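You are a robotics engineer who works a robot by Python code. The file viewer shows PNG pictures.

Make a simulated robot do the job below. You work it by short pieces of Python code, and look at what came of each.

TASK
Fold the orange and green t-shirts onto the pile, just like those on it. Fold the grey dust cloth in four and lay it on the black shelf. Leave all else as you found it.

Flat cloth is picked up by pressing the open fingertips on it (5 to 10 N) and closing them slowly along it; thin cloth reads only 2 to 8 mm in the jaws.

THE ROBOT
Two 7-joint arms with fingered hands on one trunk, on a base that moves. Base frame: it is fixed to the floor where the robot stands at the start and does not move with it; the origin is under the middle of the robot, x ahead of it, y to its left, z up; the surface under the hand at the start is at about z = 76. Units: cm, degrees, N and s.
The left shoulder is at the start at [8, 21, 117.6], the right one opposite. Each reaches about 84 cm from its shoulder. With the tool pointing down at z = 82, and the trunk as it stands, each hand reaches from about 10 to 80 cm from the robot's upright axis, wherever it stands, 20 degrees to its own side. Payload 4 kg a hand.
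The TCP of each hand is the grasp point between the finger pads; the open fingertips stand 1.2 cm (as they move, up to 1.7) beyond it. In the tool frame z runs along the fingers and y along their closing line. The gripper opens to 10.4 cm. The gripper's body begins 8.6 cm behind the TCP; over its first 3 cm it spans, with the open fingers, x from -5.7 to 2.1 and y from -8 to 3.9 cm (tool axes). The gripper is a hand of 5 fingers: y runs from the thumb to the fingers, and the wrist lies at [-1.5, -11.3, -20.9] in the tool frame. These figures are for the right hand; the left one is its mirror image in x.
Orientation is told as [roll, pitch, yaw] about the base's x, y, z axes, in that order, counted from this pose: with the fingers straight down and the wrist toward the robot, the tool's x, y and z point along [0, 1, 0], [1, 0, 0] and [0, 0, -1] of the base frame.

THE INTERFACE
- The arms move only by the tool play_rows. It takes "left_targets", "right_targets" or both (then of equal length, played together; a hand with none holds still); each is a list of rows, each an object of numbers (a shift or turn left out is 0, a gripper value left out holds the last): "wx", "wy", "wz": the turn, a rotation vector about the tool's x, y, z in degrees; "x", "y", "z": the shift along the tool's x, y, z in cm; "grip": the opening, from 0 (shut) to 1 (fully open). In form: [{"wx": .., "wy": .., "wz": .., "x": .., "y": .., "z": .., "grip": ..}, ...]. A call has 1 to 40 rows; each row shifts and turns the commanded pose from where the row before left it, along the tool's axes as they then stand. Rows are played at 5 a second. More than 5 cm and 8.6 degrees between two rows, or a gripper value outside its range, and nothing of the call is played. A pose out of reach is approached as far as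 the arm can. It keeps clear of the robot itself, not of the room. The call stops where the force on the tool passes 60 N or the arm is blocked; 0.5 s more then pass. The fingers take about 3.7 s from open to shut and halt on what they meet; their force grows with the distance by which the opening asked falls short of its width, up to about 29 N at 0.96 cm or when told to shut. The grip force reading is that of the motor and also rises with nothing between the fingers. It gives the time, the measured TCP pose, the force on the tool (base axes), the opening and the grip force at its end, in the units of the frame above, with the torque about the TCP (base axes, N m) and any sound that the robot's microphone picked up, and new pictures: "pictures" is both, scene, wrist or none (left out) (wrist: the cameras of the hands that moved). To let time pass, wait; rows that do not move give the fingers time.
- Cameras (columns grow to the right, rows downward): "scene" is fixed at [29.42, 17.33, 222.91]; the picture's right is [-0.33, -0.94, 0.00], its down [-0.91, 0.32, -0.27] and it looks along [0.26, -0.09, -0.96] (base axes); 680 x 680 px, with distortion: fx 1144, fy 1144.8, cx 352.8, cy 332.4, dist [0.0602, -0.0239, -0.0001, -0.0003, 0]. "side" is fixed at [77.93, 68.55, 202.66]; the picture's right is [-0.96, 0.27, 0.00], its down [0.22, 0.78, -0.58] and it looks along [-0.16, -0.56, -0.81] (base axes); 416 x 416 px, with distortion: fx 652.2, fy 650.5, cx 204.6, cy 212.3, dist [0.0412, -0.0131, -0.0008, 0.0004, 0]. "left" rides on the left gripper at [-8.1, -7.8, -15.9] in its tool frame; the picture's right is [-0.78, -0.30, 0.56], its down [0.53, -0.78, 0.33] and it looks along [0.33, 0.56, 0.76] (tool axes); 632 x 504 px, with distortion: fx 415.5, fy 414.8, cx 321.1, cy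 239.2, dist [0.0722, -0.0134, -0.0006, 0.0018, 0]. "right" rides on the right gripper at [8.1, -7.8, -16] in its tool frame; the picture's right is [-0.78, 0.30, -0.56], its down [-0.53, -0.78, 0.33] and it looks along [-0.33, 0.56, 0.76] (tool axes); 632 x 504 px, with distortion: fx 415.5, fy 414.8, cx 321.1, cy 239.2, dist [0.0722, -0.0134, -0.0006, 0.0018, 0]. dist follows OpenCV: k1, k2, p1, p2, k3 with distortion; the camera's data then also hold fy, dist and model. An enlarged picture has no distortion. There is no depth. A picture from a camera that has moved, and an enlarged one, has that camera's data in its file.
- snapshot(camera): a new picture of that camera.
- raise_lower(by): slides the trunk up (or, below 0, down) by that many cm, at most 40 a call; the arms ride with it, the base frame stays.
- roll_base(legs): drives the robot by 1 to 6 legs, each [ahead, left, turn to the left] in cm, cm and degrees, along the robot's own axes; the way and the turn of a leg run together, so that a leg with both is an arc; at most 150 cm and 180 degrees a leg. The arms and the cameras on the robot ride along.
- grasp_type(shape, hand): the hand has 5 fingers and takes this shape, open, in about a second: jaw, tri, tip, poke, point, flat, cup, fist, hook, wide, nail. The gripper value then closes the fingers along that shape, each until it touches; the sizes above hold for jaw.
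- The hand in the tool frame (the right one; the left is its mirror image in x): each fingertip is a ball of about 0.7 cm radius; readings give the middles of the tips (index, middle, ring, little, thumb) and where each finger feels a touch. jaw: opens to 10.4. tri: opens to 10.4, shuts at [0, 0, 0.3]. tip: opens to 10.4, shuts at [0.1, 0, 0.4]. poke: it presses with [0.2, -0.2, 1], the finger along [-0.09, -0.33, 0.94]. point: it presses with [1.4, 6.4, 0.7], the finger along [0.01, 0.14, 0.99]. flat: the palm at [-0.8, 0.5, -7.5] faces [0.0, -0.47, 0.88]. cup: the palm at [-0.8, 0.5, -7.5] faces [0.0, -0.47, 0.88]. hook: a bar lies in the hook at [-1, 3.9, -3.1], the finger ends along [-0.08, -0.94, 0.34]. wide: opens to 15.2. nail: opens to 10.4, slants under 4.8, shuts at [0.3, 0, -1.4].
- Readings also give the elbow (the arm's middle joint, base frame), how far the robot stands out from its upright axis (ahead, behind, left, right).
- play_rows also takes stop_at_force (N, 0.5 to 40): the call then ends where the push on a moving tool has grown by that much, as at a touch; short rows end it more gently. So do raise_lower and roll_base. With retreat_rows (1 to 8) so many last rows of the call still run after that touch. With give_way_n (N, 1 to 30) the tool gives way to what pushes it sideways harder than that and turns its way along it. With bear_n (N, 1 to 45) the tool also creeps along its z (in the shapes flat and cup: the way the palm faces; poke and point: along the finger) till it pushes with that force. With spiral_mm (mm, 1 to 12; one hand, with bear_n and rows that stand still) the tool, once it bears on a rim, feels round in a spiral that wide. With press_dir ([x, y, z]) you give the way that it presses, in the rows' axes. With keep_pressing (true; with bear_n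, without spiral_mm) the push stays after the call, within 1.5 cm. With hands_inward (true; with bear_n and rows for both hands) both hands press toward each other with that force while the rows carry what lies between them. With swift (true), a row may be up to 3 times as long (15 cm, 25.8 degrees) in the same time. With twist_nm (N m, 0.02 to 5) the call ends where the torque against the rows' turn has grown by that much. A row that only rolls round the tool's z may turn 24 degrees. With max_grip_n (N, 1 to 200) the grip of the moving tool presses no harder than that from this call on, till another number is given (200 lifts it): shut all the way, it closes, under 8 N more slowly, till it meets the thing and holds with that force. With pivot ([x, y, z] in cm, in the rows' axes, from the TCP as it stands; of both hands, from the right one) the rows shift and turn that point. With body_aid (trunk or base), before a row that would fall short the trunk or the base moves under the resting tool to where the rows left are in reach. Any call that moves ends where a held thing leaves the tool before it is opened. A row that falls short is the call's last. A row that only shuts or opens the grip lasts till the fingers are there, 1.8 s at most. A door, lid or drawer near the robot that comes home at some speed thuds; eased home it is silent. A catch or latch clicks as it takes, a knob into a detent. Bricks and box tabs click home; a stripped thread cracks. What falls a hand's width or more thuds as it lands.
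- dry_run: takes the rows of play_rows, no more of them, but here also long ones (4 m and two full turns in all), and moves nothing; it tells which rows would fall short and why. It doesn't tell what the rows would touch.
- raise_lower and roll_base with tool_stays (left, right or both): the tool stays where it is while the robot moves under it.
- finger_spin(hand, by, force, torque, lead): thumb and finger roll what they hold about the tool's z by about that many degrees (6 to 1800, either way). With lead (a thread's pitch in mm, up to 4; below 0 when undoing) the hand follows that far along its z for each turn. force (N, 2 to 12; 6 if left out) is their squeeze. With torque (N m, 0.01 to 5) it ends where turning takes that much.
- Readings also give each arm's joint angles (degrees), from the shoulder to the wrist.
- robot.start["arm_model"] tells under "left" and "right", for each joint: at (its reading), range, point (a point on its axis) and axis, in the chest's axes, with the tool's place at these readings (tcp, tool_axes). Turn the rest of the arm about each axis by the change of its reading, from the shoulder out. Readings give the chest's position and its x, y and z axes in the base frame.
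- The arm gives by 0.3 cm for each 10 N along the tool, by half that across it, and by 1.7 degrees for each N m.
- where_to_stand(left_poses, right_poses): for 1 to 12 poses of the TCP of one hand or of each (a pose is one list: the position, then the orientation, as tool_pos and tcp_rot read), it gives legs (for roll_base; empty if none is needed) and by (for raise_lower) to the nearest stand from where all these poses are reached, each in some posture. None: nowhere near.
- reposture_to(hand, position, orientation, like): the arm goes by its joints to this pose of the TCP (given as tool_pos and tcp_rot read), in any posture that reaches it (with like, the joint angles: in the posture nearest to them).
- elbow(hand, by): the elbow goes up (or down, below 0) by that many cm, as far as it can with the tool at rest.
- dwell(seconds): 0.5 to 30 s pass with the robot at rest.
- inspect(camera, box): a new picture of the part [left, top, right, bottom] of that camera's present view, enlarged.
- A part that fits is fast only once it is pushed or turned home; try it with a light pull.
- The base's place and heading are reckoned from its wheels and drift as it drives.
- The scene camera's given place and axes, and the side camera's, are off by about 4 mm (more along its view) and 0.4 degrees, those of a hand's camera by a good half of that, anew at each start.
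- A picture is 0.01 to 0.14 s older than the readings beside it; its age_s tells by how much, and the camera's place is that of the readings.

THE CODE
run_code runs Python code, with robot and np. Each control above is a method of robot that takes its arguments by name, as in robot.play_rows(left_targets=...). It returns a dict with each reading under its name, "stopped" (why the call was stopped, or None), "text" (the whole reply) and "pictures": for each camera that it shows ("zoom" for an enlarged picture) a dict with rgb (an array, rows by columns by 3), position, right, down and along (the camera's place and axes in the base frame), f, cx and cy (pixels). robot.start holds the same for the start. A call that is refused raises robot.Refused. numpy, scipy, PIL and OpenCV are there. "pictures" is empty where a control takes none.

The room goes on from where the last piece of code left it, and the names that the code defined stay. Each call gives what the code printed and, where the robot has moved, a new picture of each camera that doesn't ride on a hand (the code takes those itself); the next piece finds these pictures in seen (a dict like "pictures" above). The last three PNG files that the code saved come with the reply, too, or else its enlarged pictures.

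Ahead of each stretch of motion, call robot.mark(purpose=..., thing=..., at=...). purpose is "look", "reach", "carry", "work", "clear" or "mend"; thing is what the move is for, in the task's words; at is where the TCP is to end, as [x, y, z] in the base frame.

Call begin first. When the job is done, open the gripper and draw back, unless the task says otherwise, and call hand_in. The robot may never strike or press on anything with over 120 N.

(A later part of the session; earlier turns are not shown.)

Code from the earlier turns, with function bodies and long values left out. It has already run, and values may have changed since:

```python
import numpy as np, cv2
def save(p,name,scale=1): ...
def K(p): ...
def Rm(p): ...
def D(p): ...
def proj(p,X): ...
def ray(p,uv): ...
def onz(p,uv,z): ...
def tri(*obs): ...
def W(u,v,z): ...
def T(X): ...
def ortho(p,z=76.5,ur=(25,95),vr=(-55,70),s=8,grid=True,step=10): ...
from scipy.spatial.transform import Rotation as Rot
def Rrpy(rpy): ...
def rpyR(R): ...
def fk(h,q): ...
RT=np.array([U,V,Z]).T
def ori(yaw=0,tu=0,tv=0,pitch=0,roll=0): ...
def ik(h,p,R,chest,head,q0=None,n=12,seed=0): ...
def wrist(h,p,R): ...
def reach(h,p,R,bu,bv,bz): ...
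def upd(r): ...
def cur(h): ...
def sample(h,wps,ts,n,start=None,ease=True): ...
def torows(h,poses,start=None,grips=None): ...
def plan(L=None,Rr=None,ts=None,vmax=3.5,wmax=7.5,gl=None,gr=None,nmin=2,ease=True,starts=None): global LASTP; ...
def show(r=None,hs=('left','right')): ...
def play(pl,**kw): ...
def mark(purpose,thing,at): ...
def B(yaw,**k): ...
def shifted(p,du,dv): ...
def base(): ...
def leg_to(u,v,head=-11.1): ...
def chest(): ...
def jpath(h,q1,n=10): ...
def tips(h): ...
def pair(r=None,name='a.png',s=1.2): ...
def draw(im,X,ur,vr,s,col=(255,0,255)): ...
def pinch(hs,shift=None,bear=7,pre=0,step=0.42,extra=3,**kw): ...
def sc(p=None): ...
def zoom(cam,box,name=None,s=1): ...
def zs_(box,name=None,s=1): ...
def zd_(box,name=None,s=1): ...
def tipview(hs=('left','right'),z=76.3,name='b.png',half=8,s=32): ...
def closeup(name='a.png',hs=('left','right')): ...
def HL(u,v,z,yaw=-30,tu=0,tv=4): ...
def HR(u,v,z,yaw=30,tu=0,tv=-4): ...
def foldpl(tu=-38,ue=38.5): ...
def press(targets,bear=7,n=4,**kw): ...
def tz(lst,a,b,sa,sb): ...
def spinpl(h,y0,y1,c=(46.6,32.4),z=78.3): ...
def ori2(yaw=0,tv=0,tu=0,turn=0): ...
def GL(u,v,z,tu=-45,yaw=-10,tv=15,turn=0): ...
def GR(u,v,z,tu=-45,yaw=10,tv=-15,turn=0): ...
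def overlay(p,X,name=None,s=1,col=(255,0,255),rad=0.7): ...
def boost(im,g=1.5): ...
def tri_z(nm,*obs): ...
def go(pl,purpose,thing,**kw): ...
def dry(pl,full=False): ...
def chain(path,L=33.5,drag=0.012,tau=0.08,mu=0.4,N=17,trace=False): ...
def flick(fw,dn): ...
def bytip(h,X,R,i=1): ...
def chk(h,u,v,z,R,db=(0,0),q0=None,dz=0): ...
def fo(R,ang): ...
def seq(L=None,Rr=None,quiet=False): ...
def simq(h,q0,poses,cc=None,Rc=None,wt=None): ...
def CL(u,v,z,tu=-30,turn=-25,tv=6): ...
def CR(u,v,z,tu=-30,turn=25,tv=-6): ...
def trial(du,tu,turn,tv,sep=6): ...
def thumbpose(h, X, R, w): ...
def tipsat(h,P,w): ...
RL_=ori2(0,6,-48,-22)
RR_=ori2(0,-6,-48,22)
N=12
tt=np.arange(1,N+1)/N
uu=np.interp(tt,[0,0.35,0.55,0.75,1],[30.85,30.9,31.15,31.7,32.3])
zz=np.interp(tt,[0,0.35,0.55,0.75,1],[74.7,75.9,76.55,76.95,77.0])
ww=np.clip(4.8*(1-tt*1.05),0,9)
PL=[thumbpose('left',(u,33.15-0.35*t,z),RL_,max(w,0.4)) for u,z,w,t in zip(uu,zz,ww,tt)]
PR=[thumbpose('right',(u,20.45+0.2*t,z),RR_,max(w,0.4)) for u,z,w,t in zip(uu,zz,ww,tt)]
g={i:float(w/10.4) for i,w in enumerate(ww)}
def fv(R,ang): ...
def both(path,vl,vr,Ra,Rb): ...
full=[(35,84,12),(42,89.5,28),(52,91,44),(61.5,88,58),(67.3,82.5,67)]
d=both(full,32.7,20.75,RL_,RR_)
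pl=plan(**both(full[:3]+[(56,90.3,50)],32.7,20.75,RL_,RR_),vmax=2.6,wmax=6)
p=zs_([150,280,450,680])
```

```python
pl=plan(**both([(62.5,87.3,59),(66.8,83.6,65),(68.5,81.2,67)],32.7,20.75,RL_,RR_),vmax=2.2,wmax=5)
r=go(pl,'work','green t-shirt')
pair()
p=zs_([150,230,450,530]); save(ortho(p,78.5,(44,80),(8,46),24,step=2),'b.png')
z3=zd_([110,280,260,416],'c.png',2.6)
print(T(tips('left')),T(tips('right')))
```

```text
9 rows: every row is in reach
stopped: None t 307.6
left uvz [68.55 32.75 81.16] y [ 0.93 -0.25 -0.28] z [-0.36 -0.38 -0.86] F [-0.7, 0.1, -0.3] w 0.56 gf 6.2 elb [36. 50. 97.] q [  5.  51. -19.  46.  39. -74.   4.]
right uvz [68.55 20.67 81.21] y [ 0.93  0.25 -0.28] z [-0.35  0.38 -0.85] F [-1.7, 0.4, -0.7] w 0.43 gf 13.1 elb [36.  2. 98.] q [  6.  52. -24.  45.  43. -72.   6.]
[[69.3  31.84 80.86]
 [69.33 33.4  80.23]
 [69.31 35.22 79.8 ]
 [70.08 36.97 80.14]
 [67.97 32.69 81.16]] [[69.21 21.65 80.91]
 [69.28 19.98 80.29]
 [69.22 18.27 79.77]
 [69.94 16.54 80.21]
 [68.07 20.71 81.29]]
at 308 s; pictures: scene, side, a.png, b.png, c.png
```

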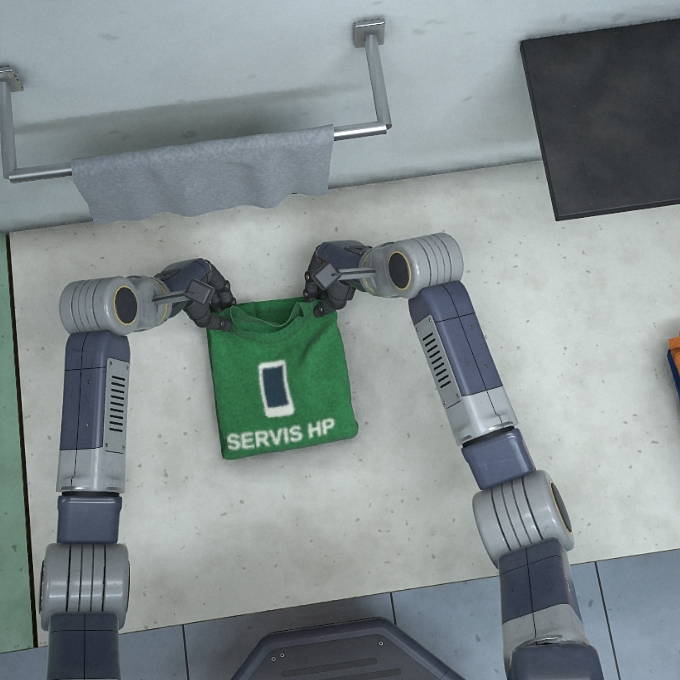

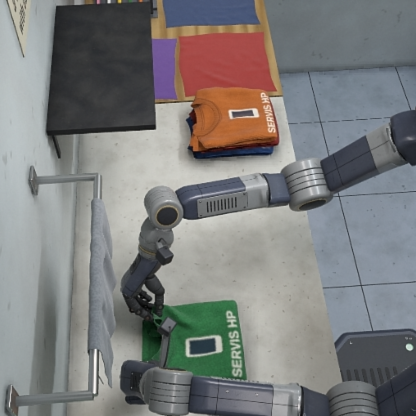

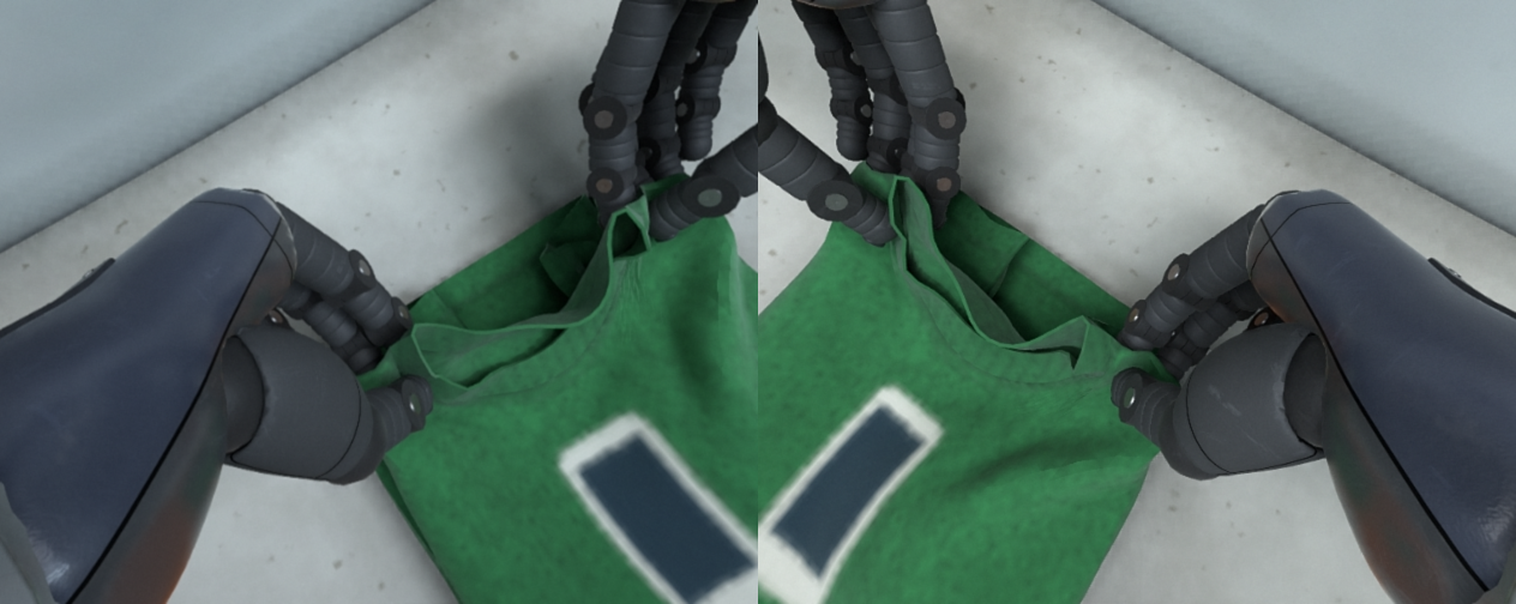

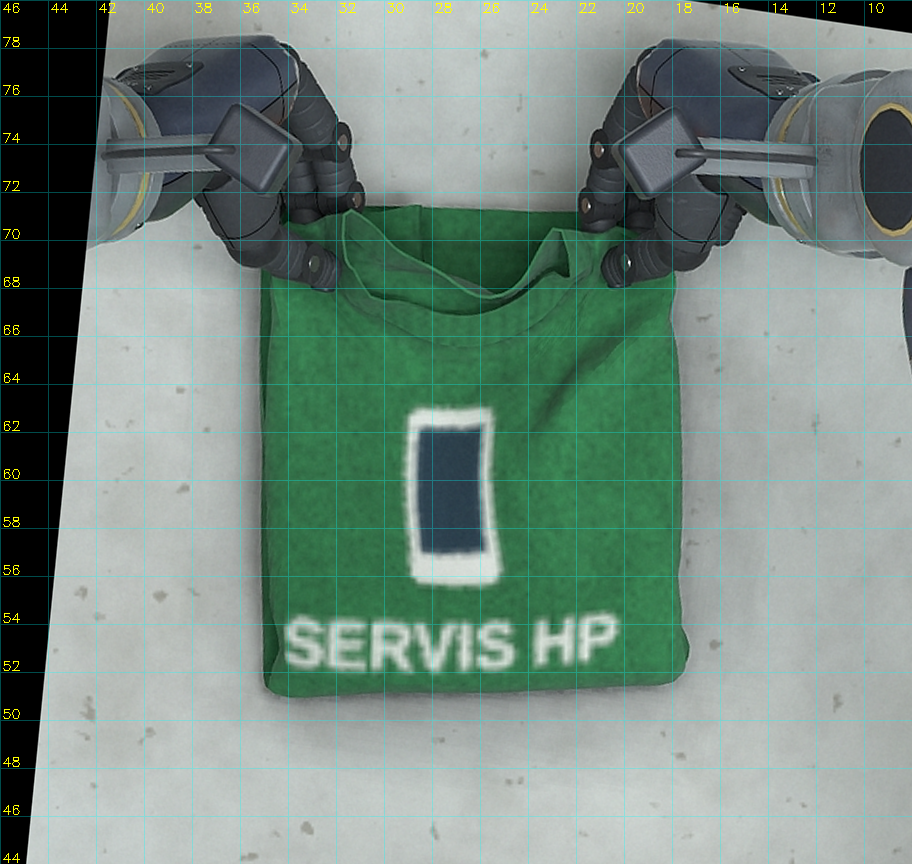

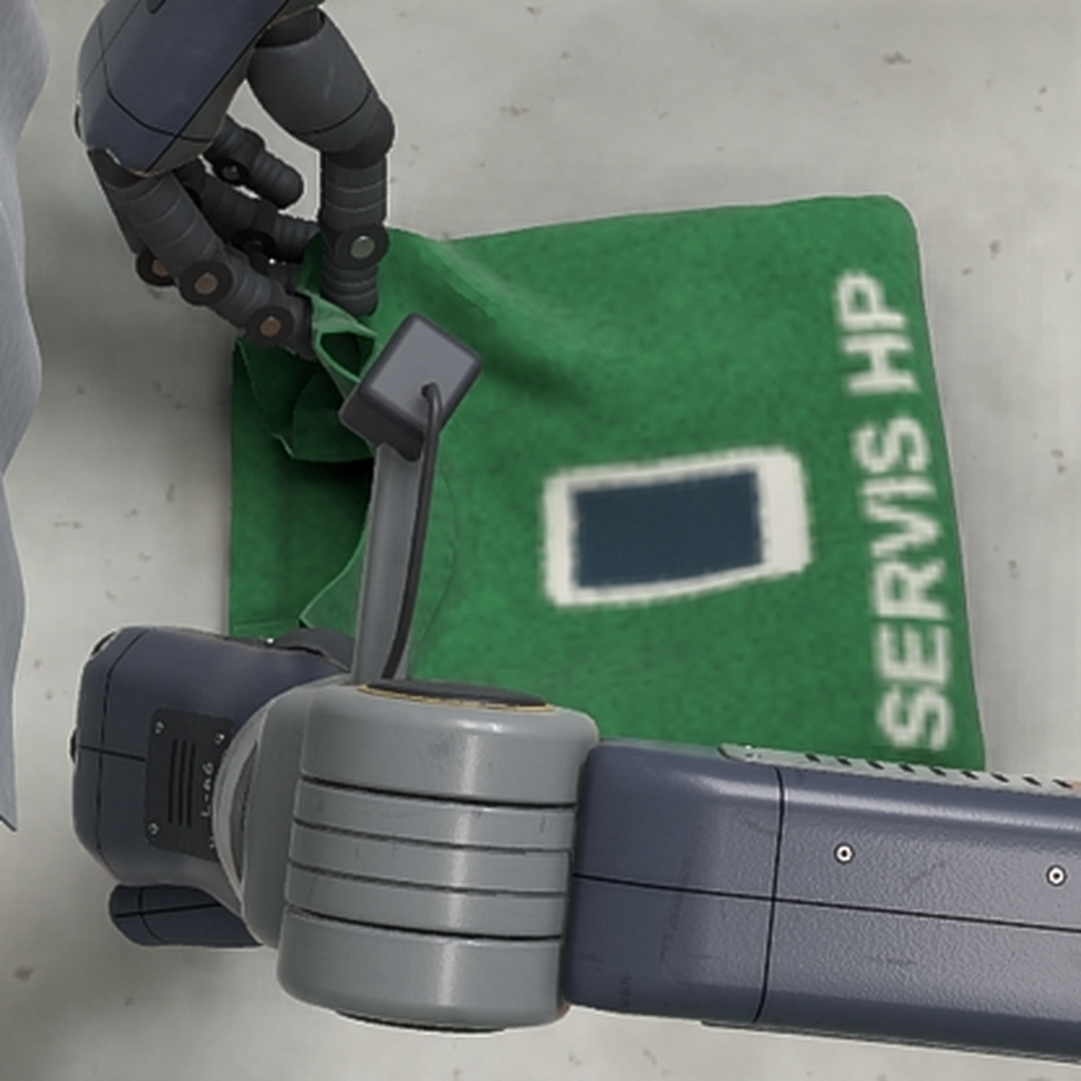

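```python
pl=plan(L=[(W(69.6,32.8,81.4),fv(RL_,63)),(W(70.6,33.2,82.3),fv(RL_,54)),(W(70.3,33.8,85.5),fv(RL_,42))],
        Rr=[(W(69.6,20.65,81.4),fv(RR_,63)),(W(70.6,20.25,82.3),fv(RR_,54)),(W(70.3,19.7,85.5),fv(RR_,42))],ts=np.array([0.35,0.65,1]),gl={0:0.5},gr={0:0.5},vmax=1.5,wmax=4.5)
r=go(pl,'clear','green t-shirt')
pl=plan(L=[GL(61,33.6,87.5,-20),GL(52,33.0,85.5,-40),GL(49.0,32.8,82,-45)],Rr=[GR(61,19.8,87.5,-20),GR(52,20.3,85.5,-40),GR(49.3,20.5,82,-45)],gl={0.3:0.46},gr={0.3:0.46},vmax=3.5,wmax=7)
r=go(pl,'reach','green t-shirt')
a,b=pair()
p=zs_([150,230,450,530]); save(ortho(p,78.5,(44,80),(8,46),24,step=2),'b.png')
z3=zd_([120,280,270,416],'c.png',2.6)
print(T(tips('left')),T(tips('right')))
```

```text
9 rows: every row is in reach
stopped: None t 309.9
left uvz [70.31 33.79 85.6 ] y [ 0.96 -0.25  0.14] z [ 0.03 -0.38 -0.93] F [0.3, 0.0, -1.6] w 5.11 gf 0.0 elb [31. 51. 93.] q [  9.  39. -19.  69.  35. -62.  -2.]
right uvz [70.29 19.69 85.48] y [0.96 0.25 0.13] z [ 0.03  0.37 -0.93] F [0.3, -0.1, 0.3] w 5.08 gf 0.0 elb [31.  1. 94.] q [ 12.  40. -27.  68.  37. -60.   2.]
9 rows: every row is in reach
stopped: None t 312.2
left uvz [48.88 32.89 81.97] y [ 0.66 -0.17  0.73] z [ 0.68 -0.26 -0.68] F [1.6, 1.0, -0.9] w 4.79 gf 0.0 elb [-0. 53. 92.] q [-20. -27.  -1. 106.  34.   6. -31.]
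right uvz [49.33 20.42 81.94] y [0.67 0.17 0.73] z [ 0.68  0.26 -0.68] F [2.7, 0.0, 1.8] w 4.81 gf 0.1 elb [ 0.  1. 91.] q [-17. -25.  -4. 105.  34.   5. -32.]
[[51.01 31.63 83.97]
 [51.57 33.27 83.89]
 [51.8  35.08 84.15]
 [51.72 36.61 84.99]
 [47.02 33.43 79.38]] [[51.49 21.6  84.01]
 [51.93 20.   83.87]
 [52.39 18.34 84.05]
 [52.08 16.66 84.99]
 [47.4  20.01 79.42]]
at 312 s; pictures: scene, side, a.png, b.png, c.png
```

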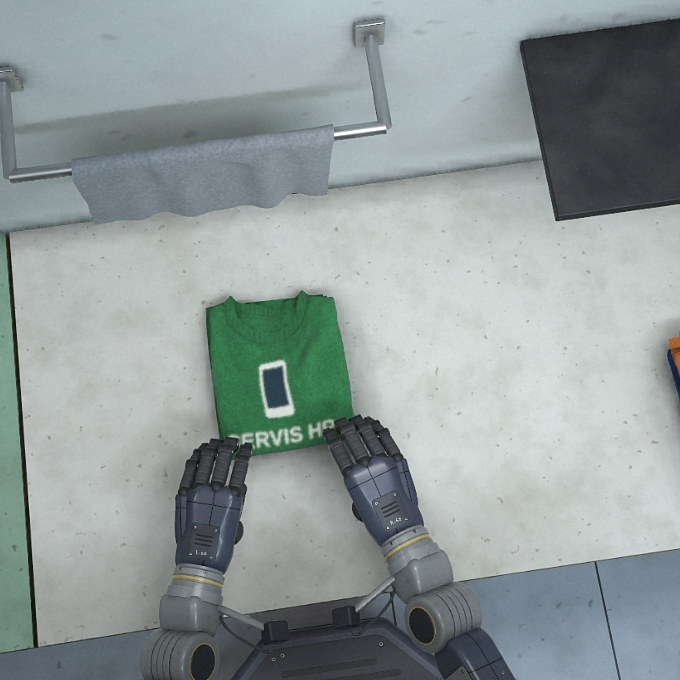

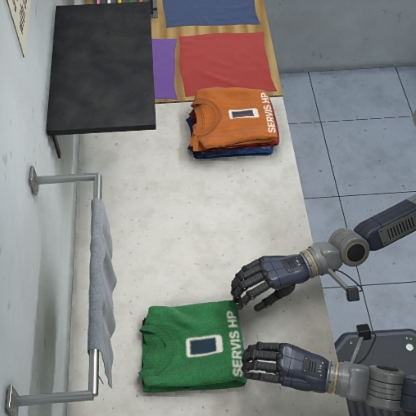

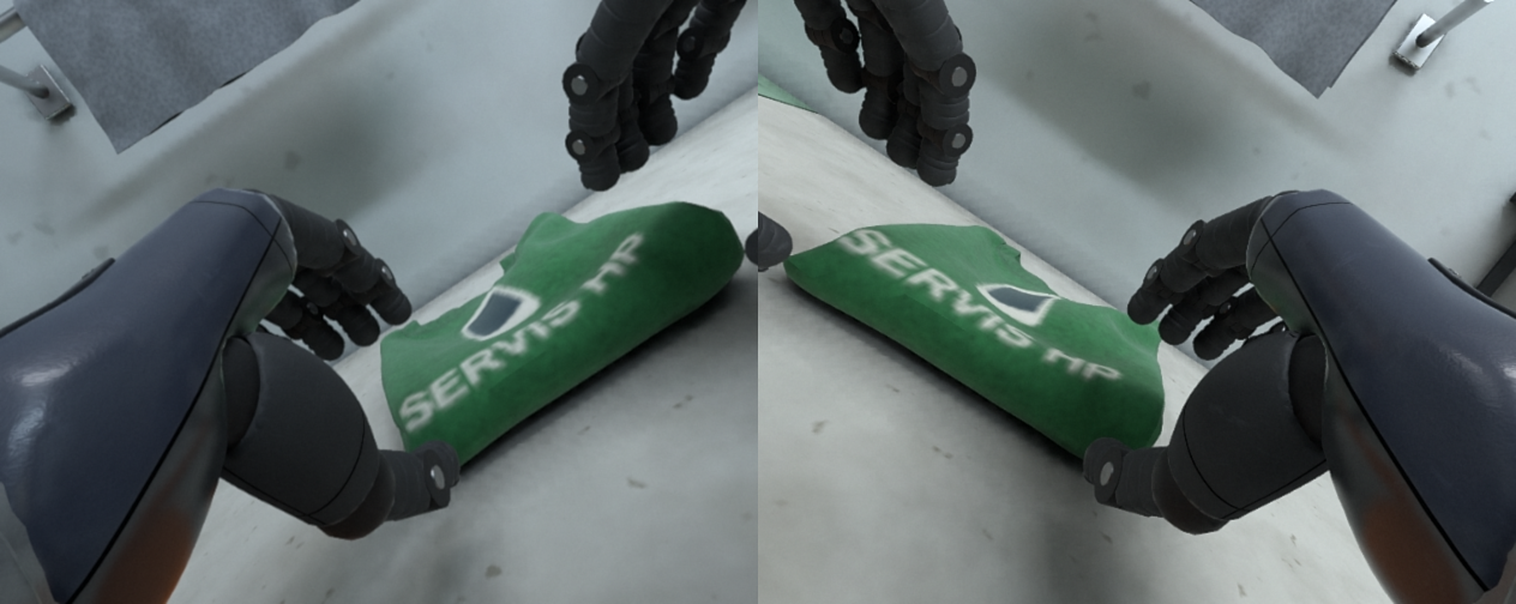

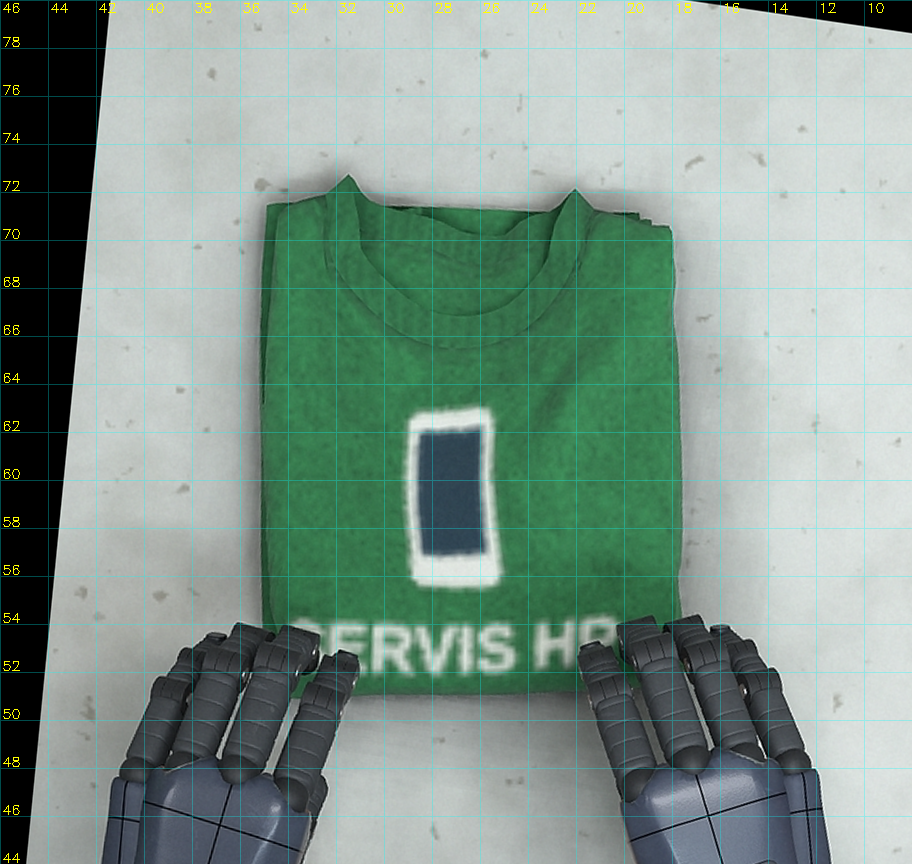

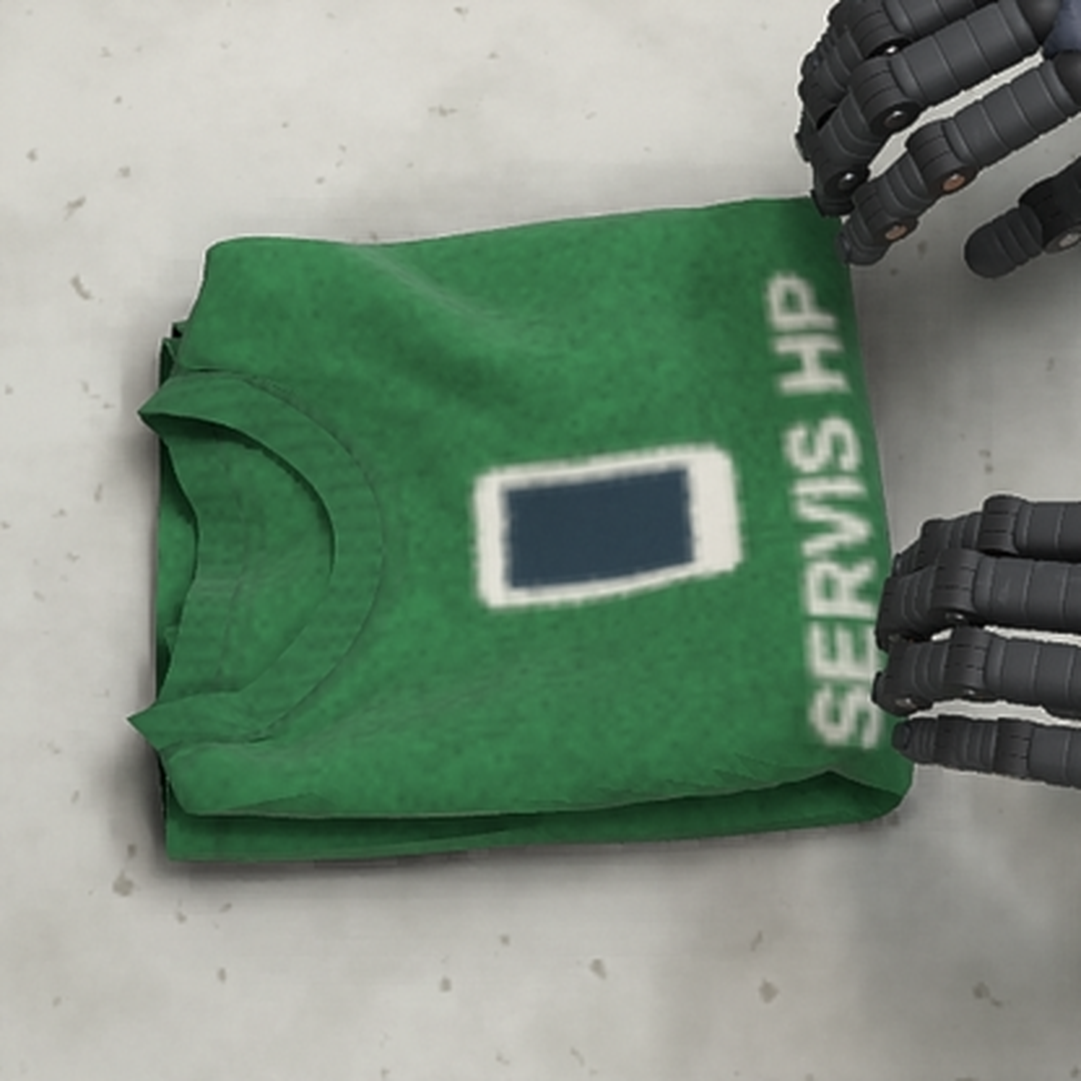

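```python
tz([('S',(420,408),(866-758,243)),('P',(632,250),(1104-758,372)),('V',(497,353),(950-758,303))],a,b,1.2,1.2)
zs=zs_([150,230,450,530]); 
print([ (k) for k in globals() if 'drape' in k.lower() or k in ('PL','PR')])
```

```text
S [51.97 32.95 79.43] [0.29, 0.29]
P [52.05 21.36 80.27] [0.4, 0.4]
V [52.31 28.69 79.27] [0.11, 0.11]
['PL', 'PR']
at 312 s; pictures: 684_zoom.png
```

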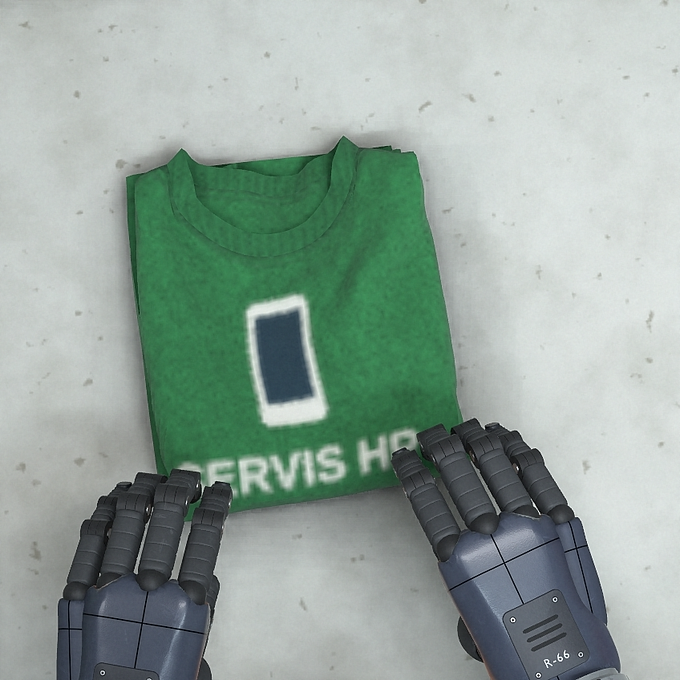

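```python
pl=plan(L=[GL(50.4,32.7,79.9),GL(51.6,32.6,79.48)],Rr=[GR(50.8,20.3,79.9),GR(52.0,20.3,79.45)],vmax=1.5)
r=go(pl,'reach','green t-shirt')
closeup(); print(T(tips('left')),T(tips('right')))
```

```text
3 rows: every row is in reach
stopped: None t 313.4
left uvz [51.64 32.58 79.52] y [ 0.67 -0.17  0.73] z [ 0.68 -0.26 -0.68] F [1.2, 1.0, -0.4] w 4.79 gf 0.0 elb [ 3. 53. 90.] q [-27. -21.   5.  98.  33.   8. -27.]
right uvz [51.99 20.4  79.55] y [0.66 0.16 0.73] z [ 0.69  0.26 -0.68] F [2.5, -1.3, 1.1] w 4.81 gf 0.0 elb [ 3.  0. 90.] q [-25. -19.   2.  96.  33.   8. -28.]
[[53.77 31.34 81.52]
 [54.34 32.98 81.43]
 [54.57 34.79 81.67]
 [54.5  36.32 82.5 ]
 [49.77 33.11 76.93]] [[54.13 21.55 81.65]
 [54.57 19.95 81.5 ]
 [55.   18.29 81.68]
 [54.68 16.6  82.6 ]
 [50.07 20.02 77.01]]
at 313 s; pictures: scene, side, a.png
```

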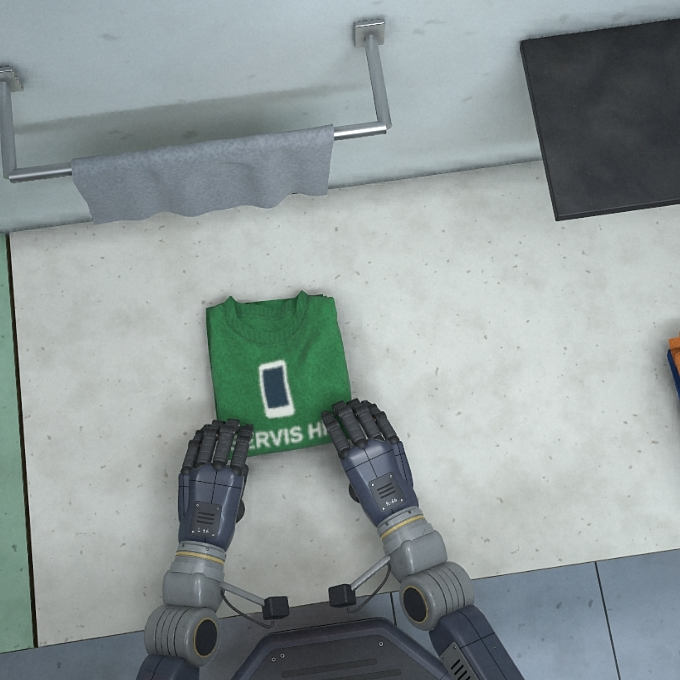

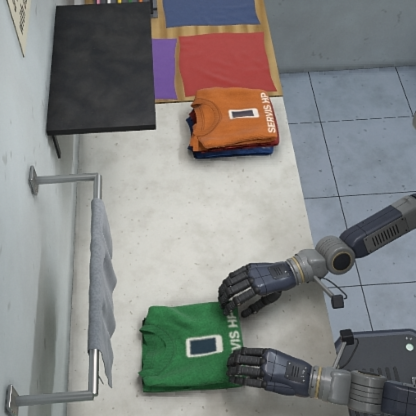

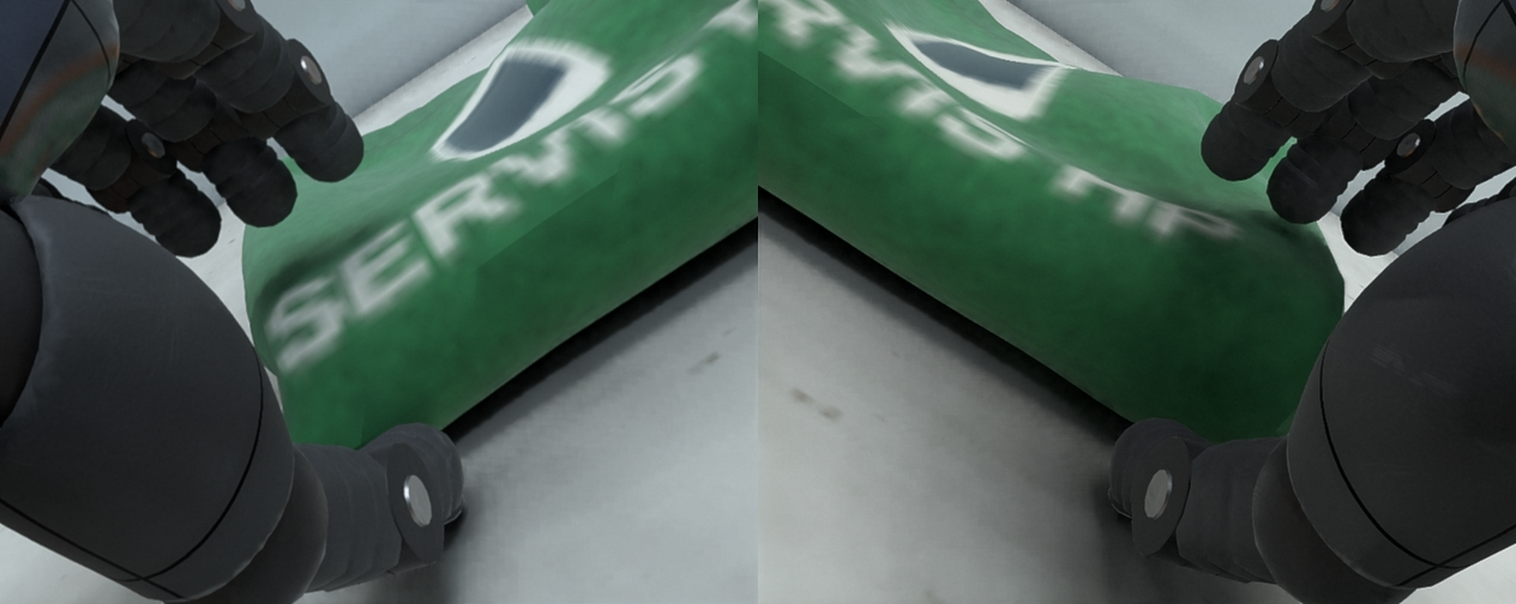

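```python
N=10; tt=np.arange(1,N+1)/N
PL=[GL(51.6+1.8*t,32.6,79.48-1.42*t) for t in tt]; PR=[GR(52.0+1.8*t,20.3,79.45-1.4*t) for t in tt]
g={i:float(0.46*(1-t)) for i,t in enumerate(tt)}
pl={'left_targets':torows('left',PL,None,g)+[{},{}],'right_targets':torows('right',PR,None,g)+[{},{}]}
LASTP={'left':PL,'right':PR}
r=go(pl,'reach','green t-shirt',max_grip_n=13)
closeup(); pair(name='b.png'); print(T(tips('left')),T(tips('right')))
p=zs_([150,230,450,530]); save(ortho(p,78.5,(44,80),(8,46),24,step=2),'c.png')
```

```text
12 rows: every row is in reach
stopped: None t 316.4
left uvz [53.36 32.62 78.09] y [ 0.67 -0.17  0.73] z [ 0.68 -0.25 -0.68] F [1.2, -0.6, -1.0] w 0.0 gf 12.3 elb [ 5. 52. 90.] q [-30. -17.   8.  93.  31.   9. -25.]
right uvz [53.77 20.34 78.23] y [0.67 0.17 0.73] z [ 0.68  0.26 -0.68] F [2.7, 0.5, 4.3] w 0.0 gf 13.1 elb [ 5.  0. 89.] q [-30. -16.   7.  92.  31.   8. -25.]
[[53.84 31.9  78.14]
 [54.5  33.61 78.05]
 [54.15 35.22 77.92]
 [53.98 36.91 78.78]
 [52.78 32.73 76.98]] [[54.16 21.21 78.31]
 [54.82 19.51 78.26]
 [54.67 17.71 78.15]
 [54.44 15.94 78.95]
 [53.13 20.21 76.92]]
at 317 s; pictures: scene, side, a.png, b.png, c.png
```

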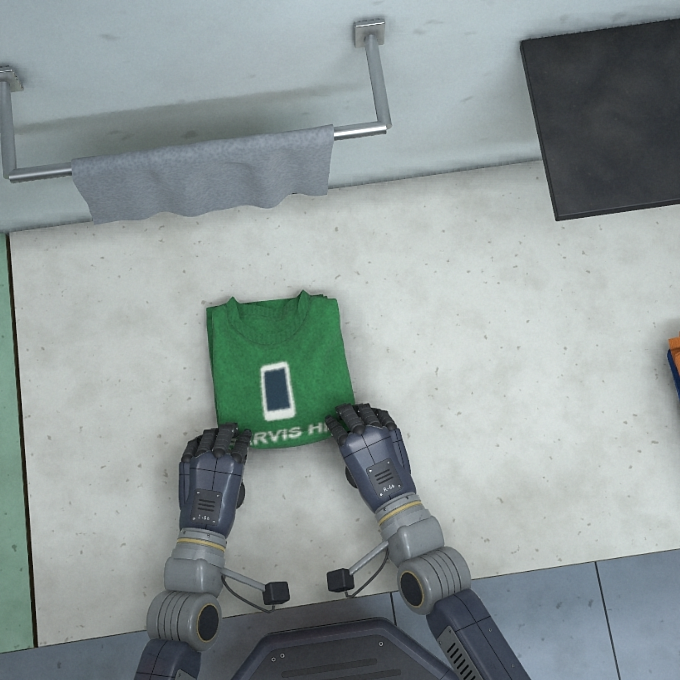

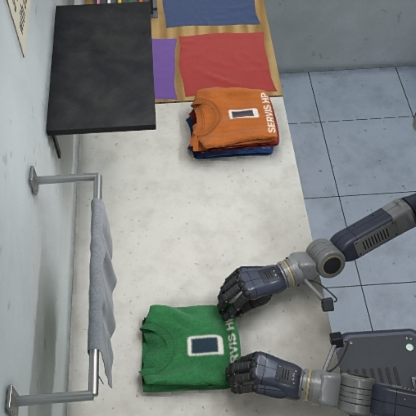

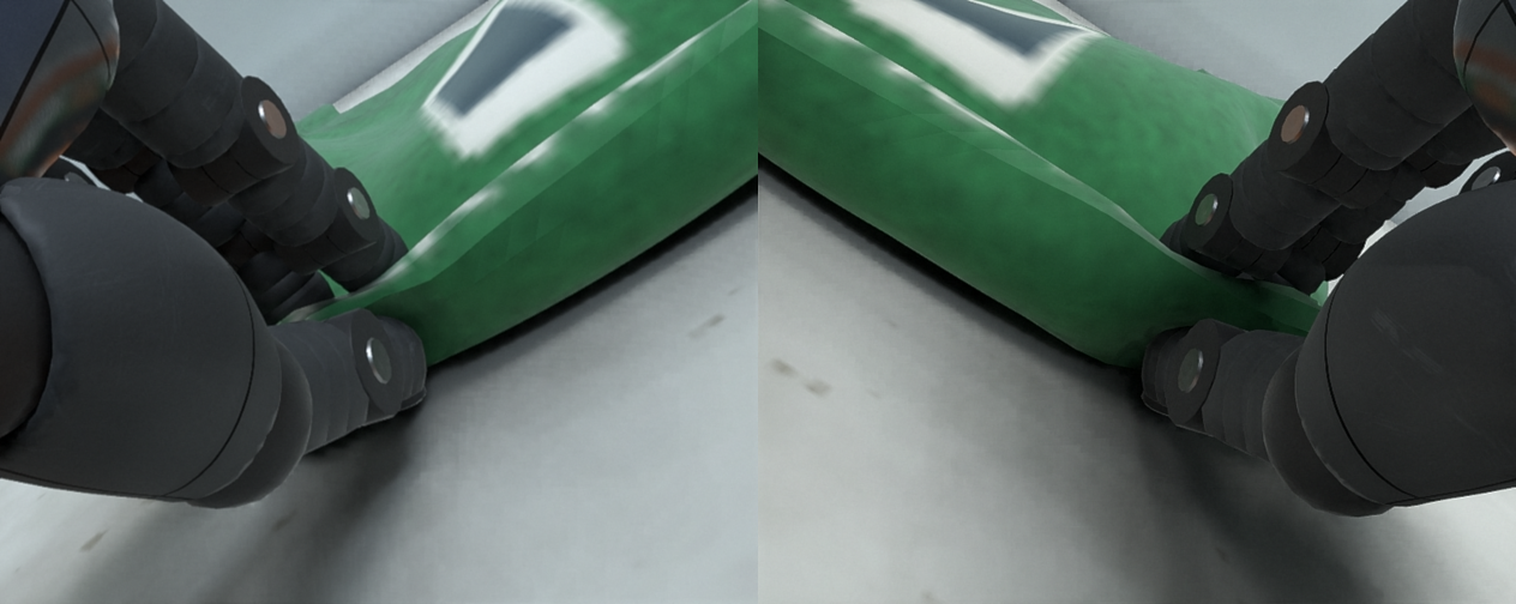

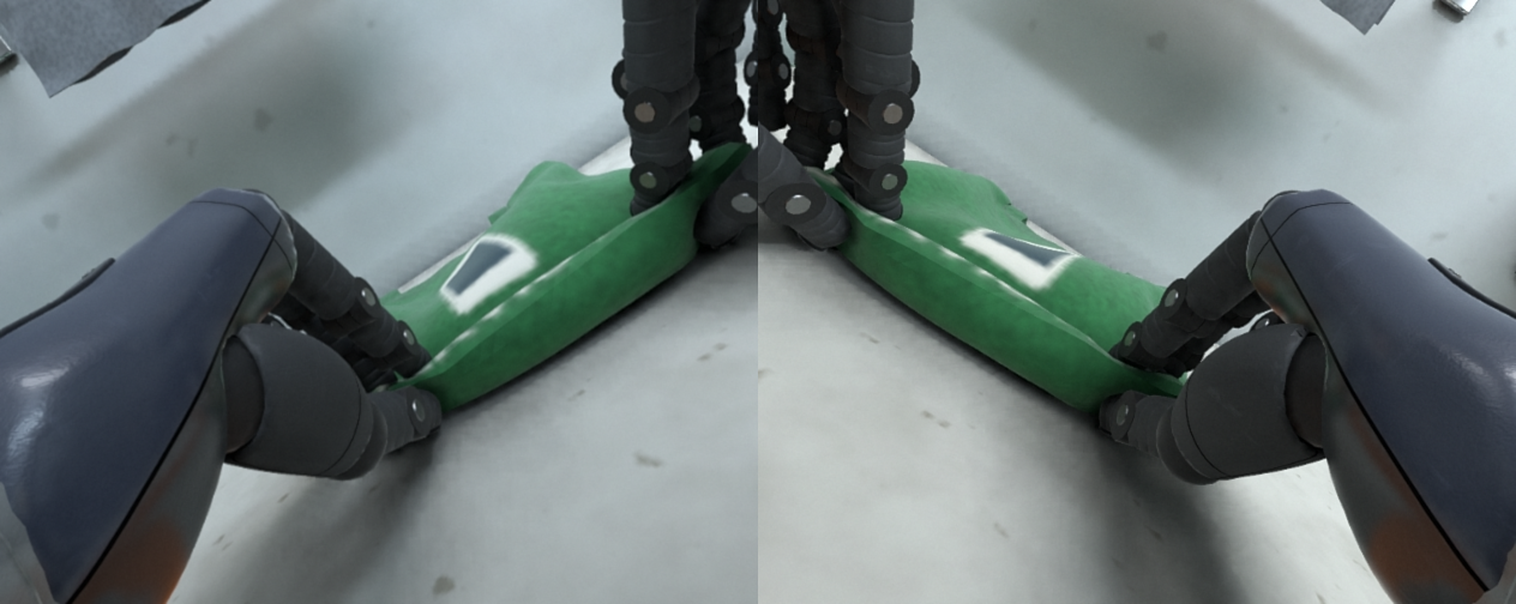

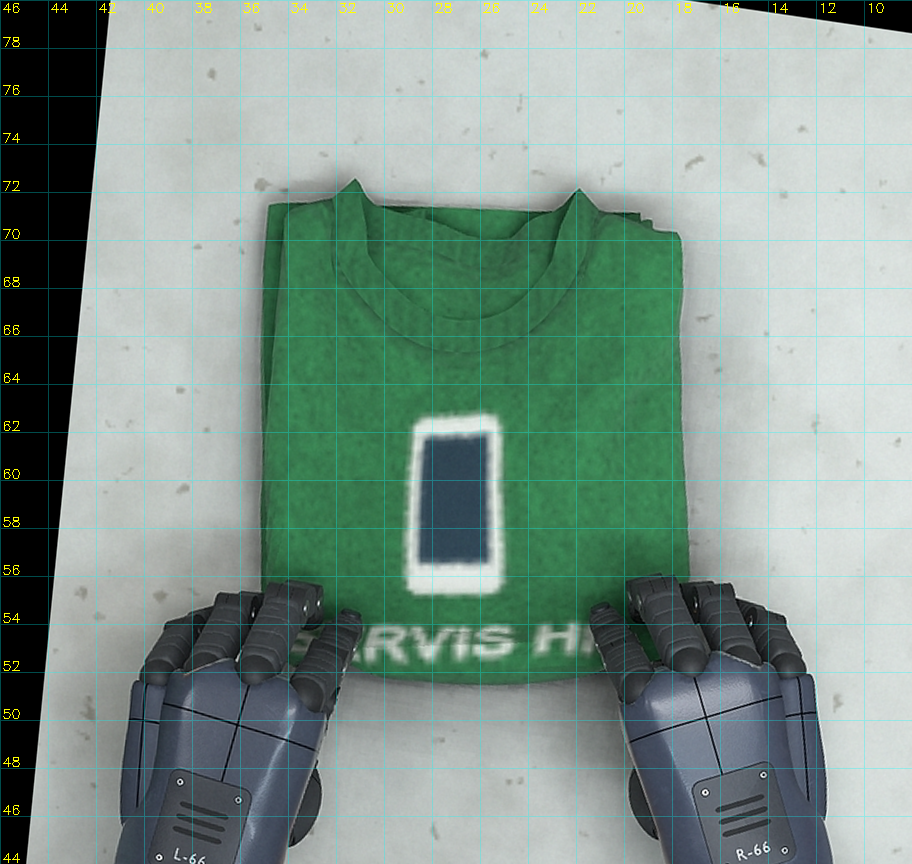

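```python
pl=plan(L=[GL(54.6,32.6,84,-43),GL(58.5,32.6,95,-38),GL(61,32.6,105.5,-34)],Rr=[GR(54.9,20.3,84,-43),GR(58.6,20.3,95,-38),GR(61,20.3,105.5,-34)],vmax=3,wmax=5)
r=go(pl,'carry','green t-shirt')
a,b=pair()
z3=zd_([90,250,270,416],'c.png',2.6)
zs=zs_([140,180,440,480],'b.png',1.4)
```

```text
12 rows: every row is in reach
stopped: None t 324.0
left uvz [ 61.04  32.52 105.5 ] y [ 0.79 -0.17  0.59] z [ 0.54 -0.26 -0.8 ] F [1.2, 0.5, -2.8] w 0.0 gf 12.8 elb [27. 50. 91.] q [  9.  29. -25. 118.   9. -70.  13.]
right uvz [ 61.14  20.36 105.23] y [0.79 0.17 0.59] z [ 0.54  0.26 -0.8 ] F [1.0, -1.3, 0.4] w 0.0 gf 13.0 elb [27.  2. 91.] q [ 10.  30. -28. 117.   8. -69.  15.]
at 325 s; pictures: scene, side, a.png, c.png, b.png
```

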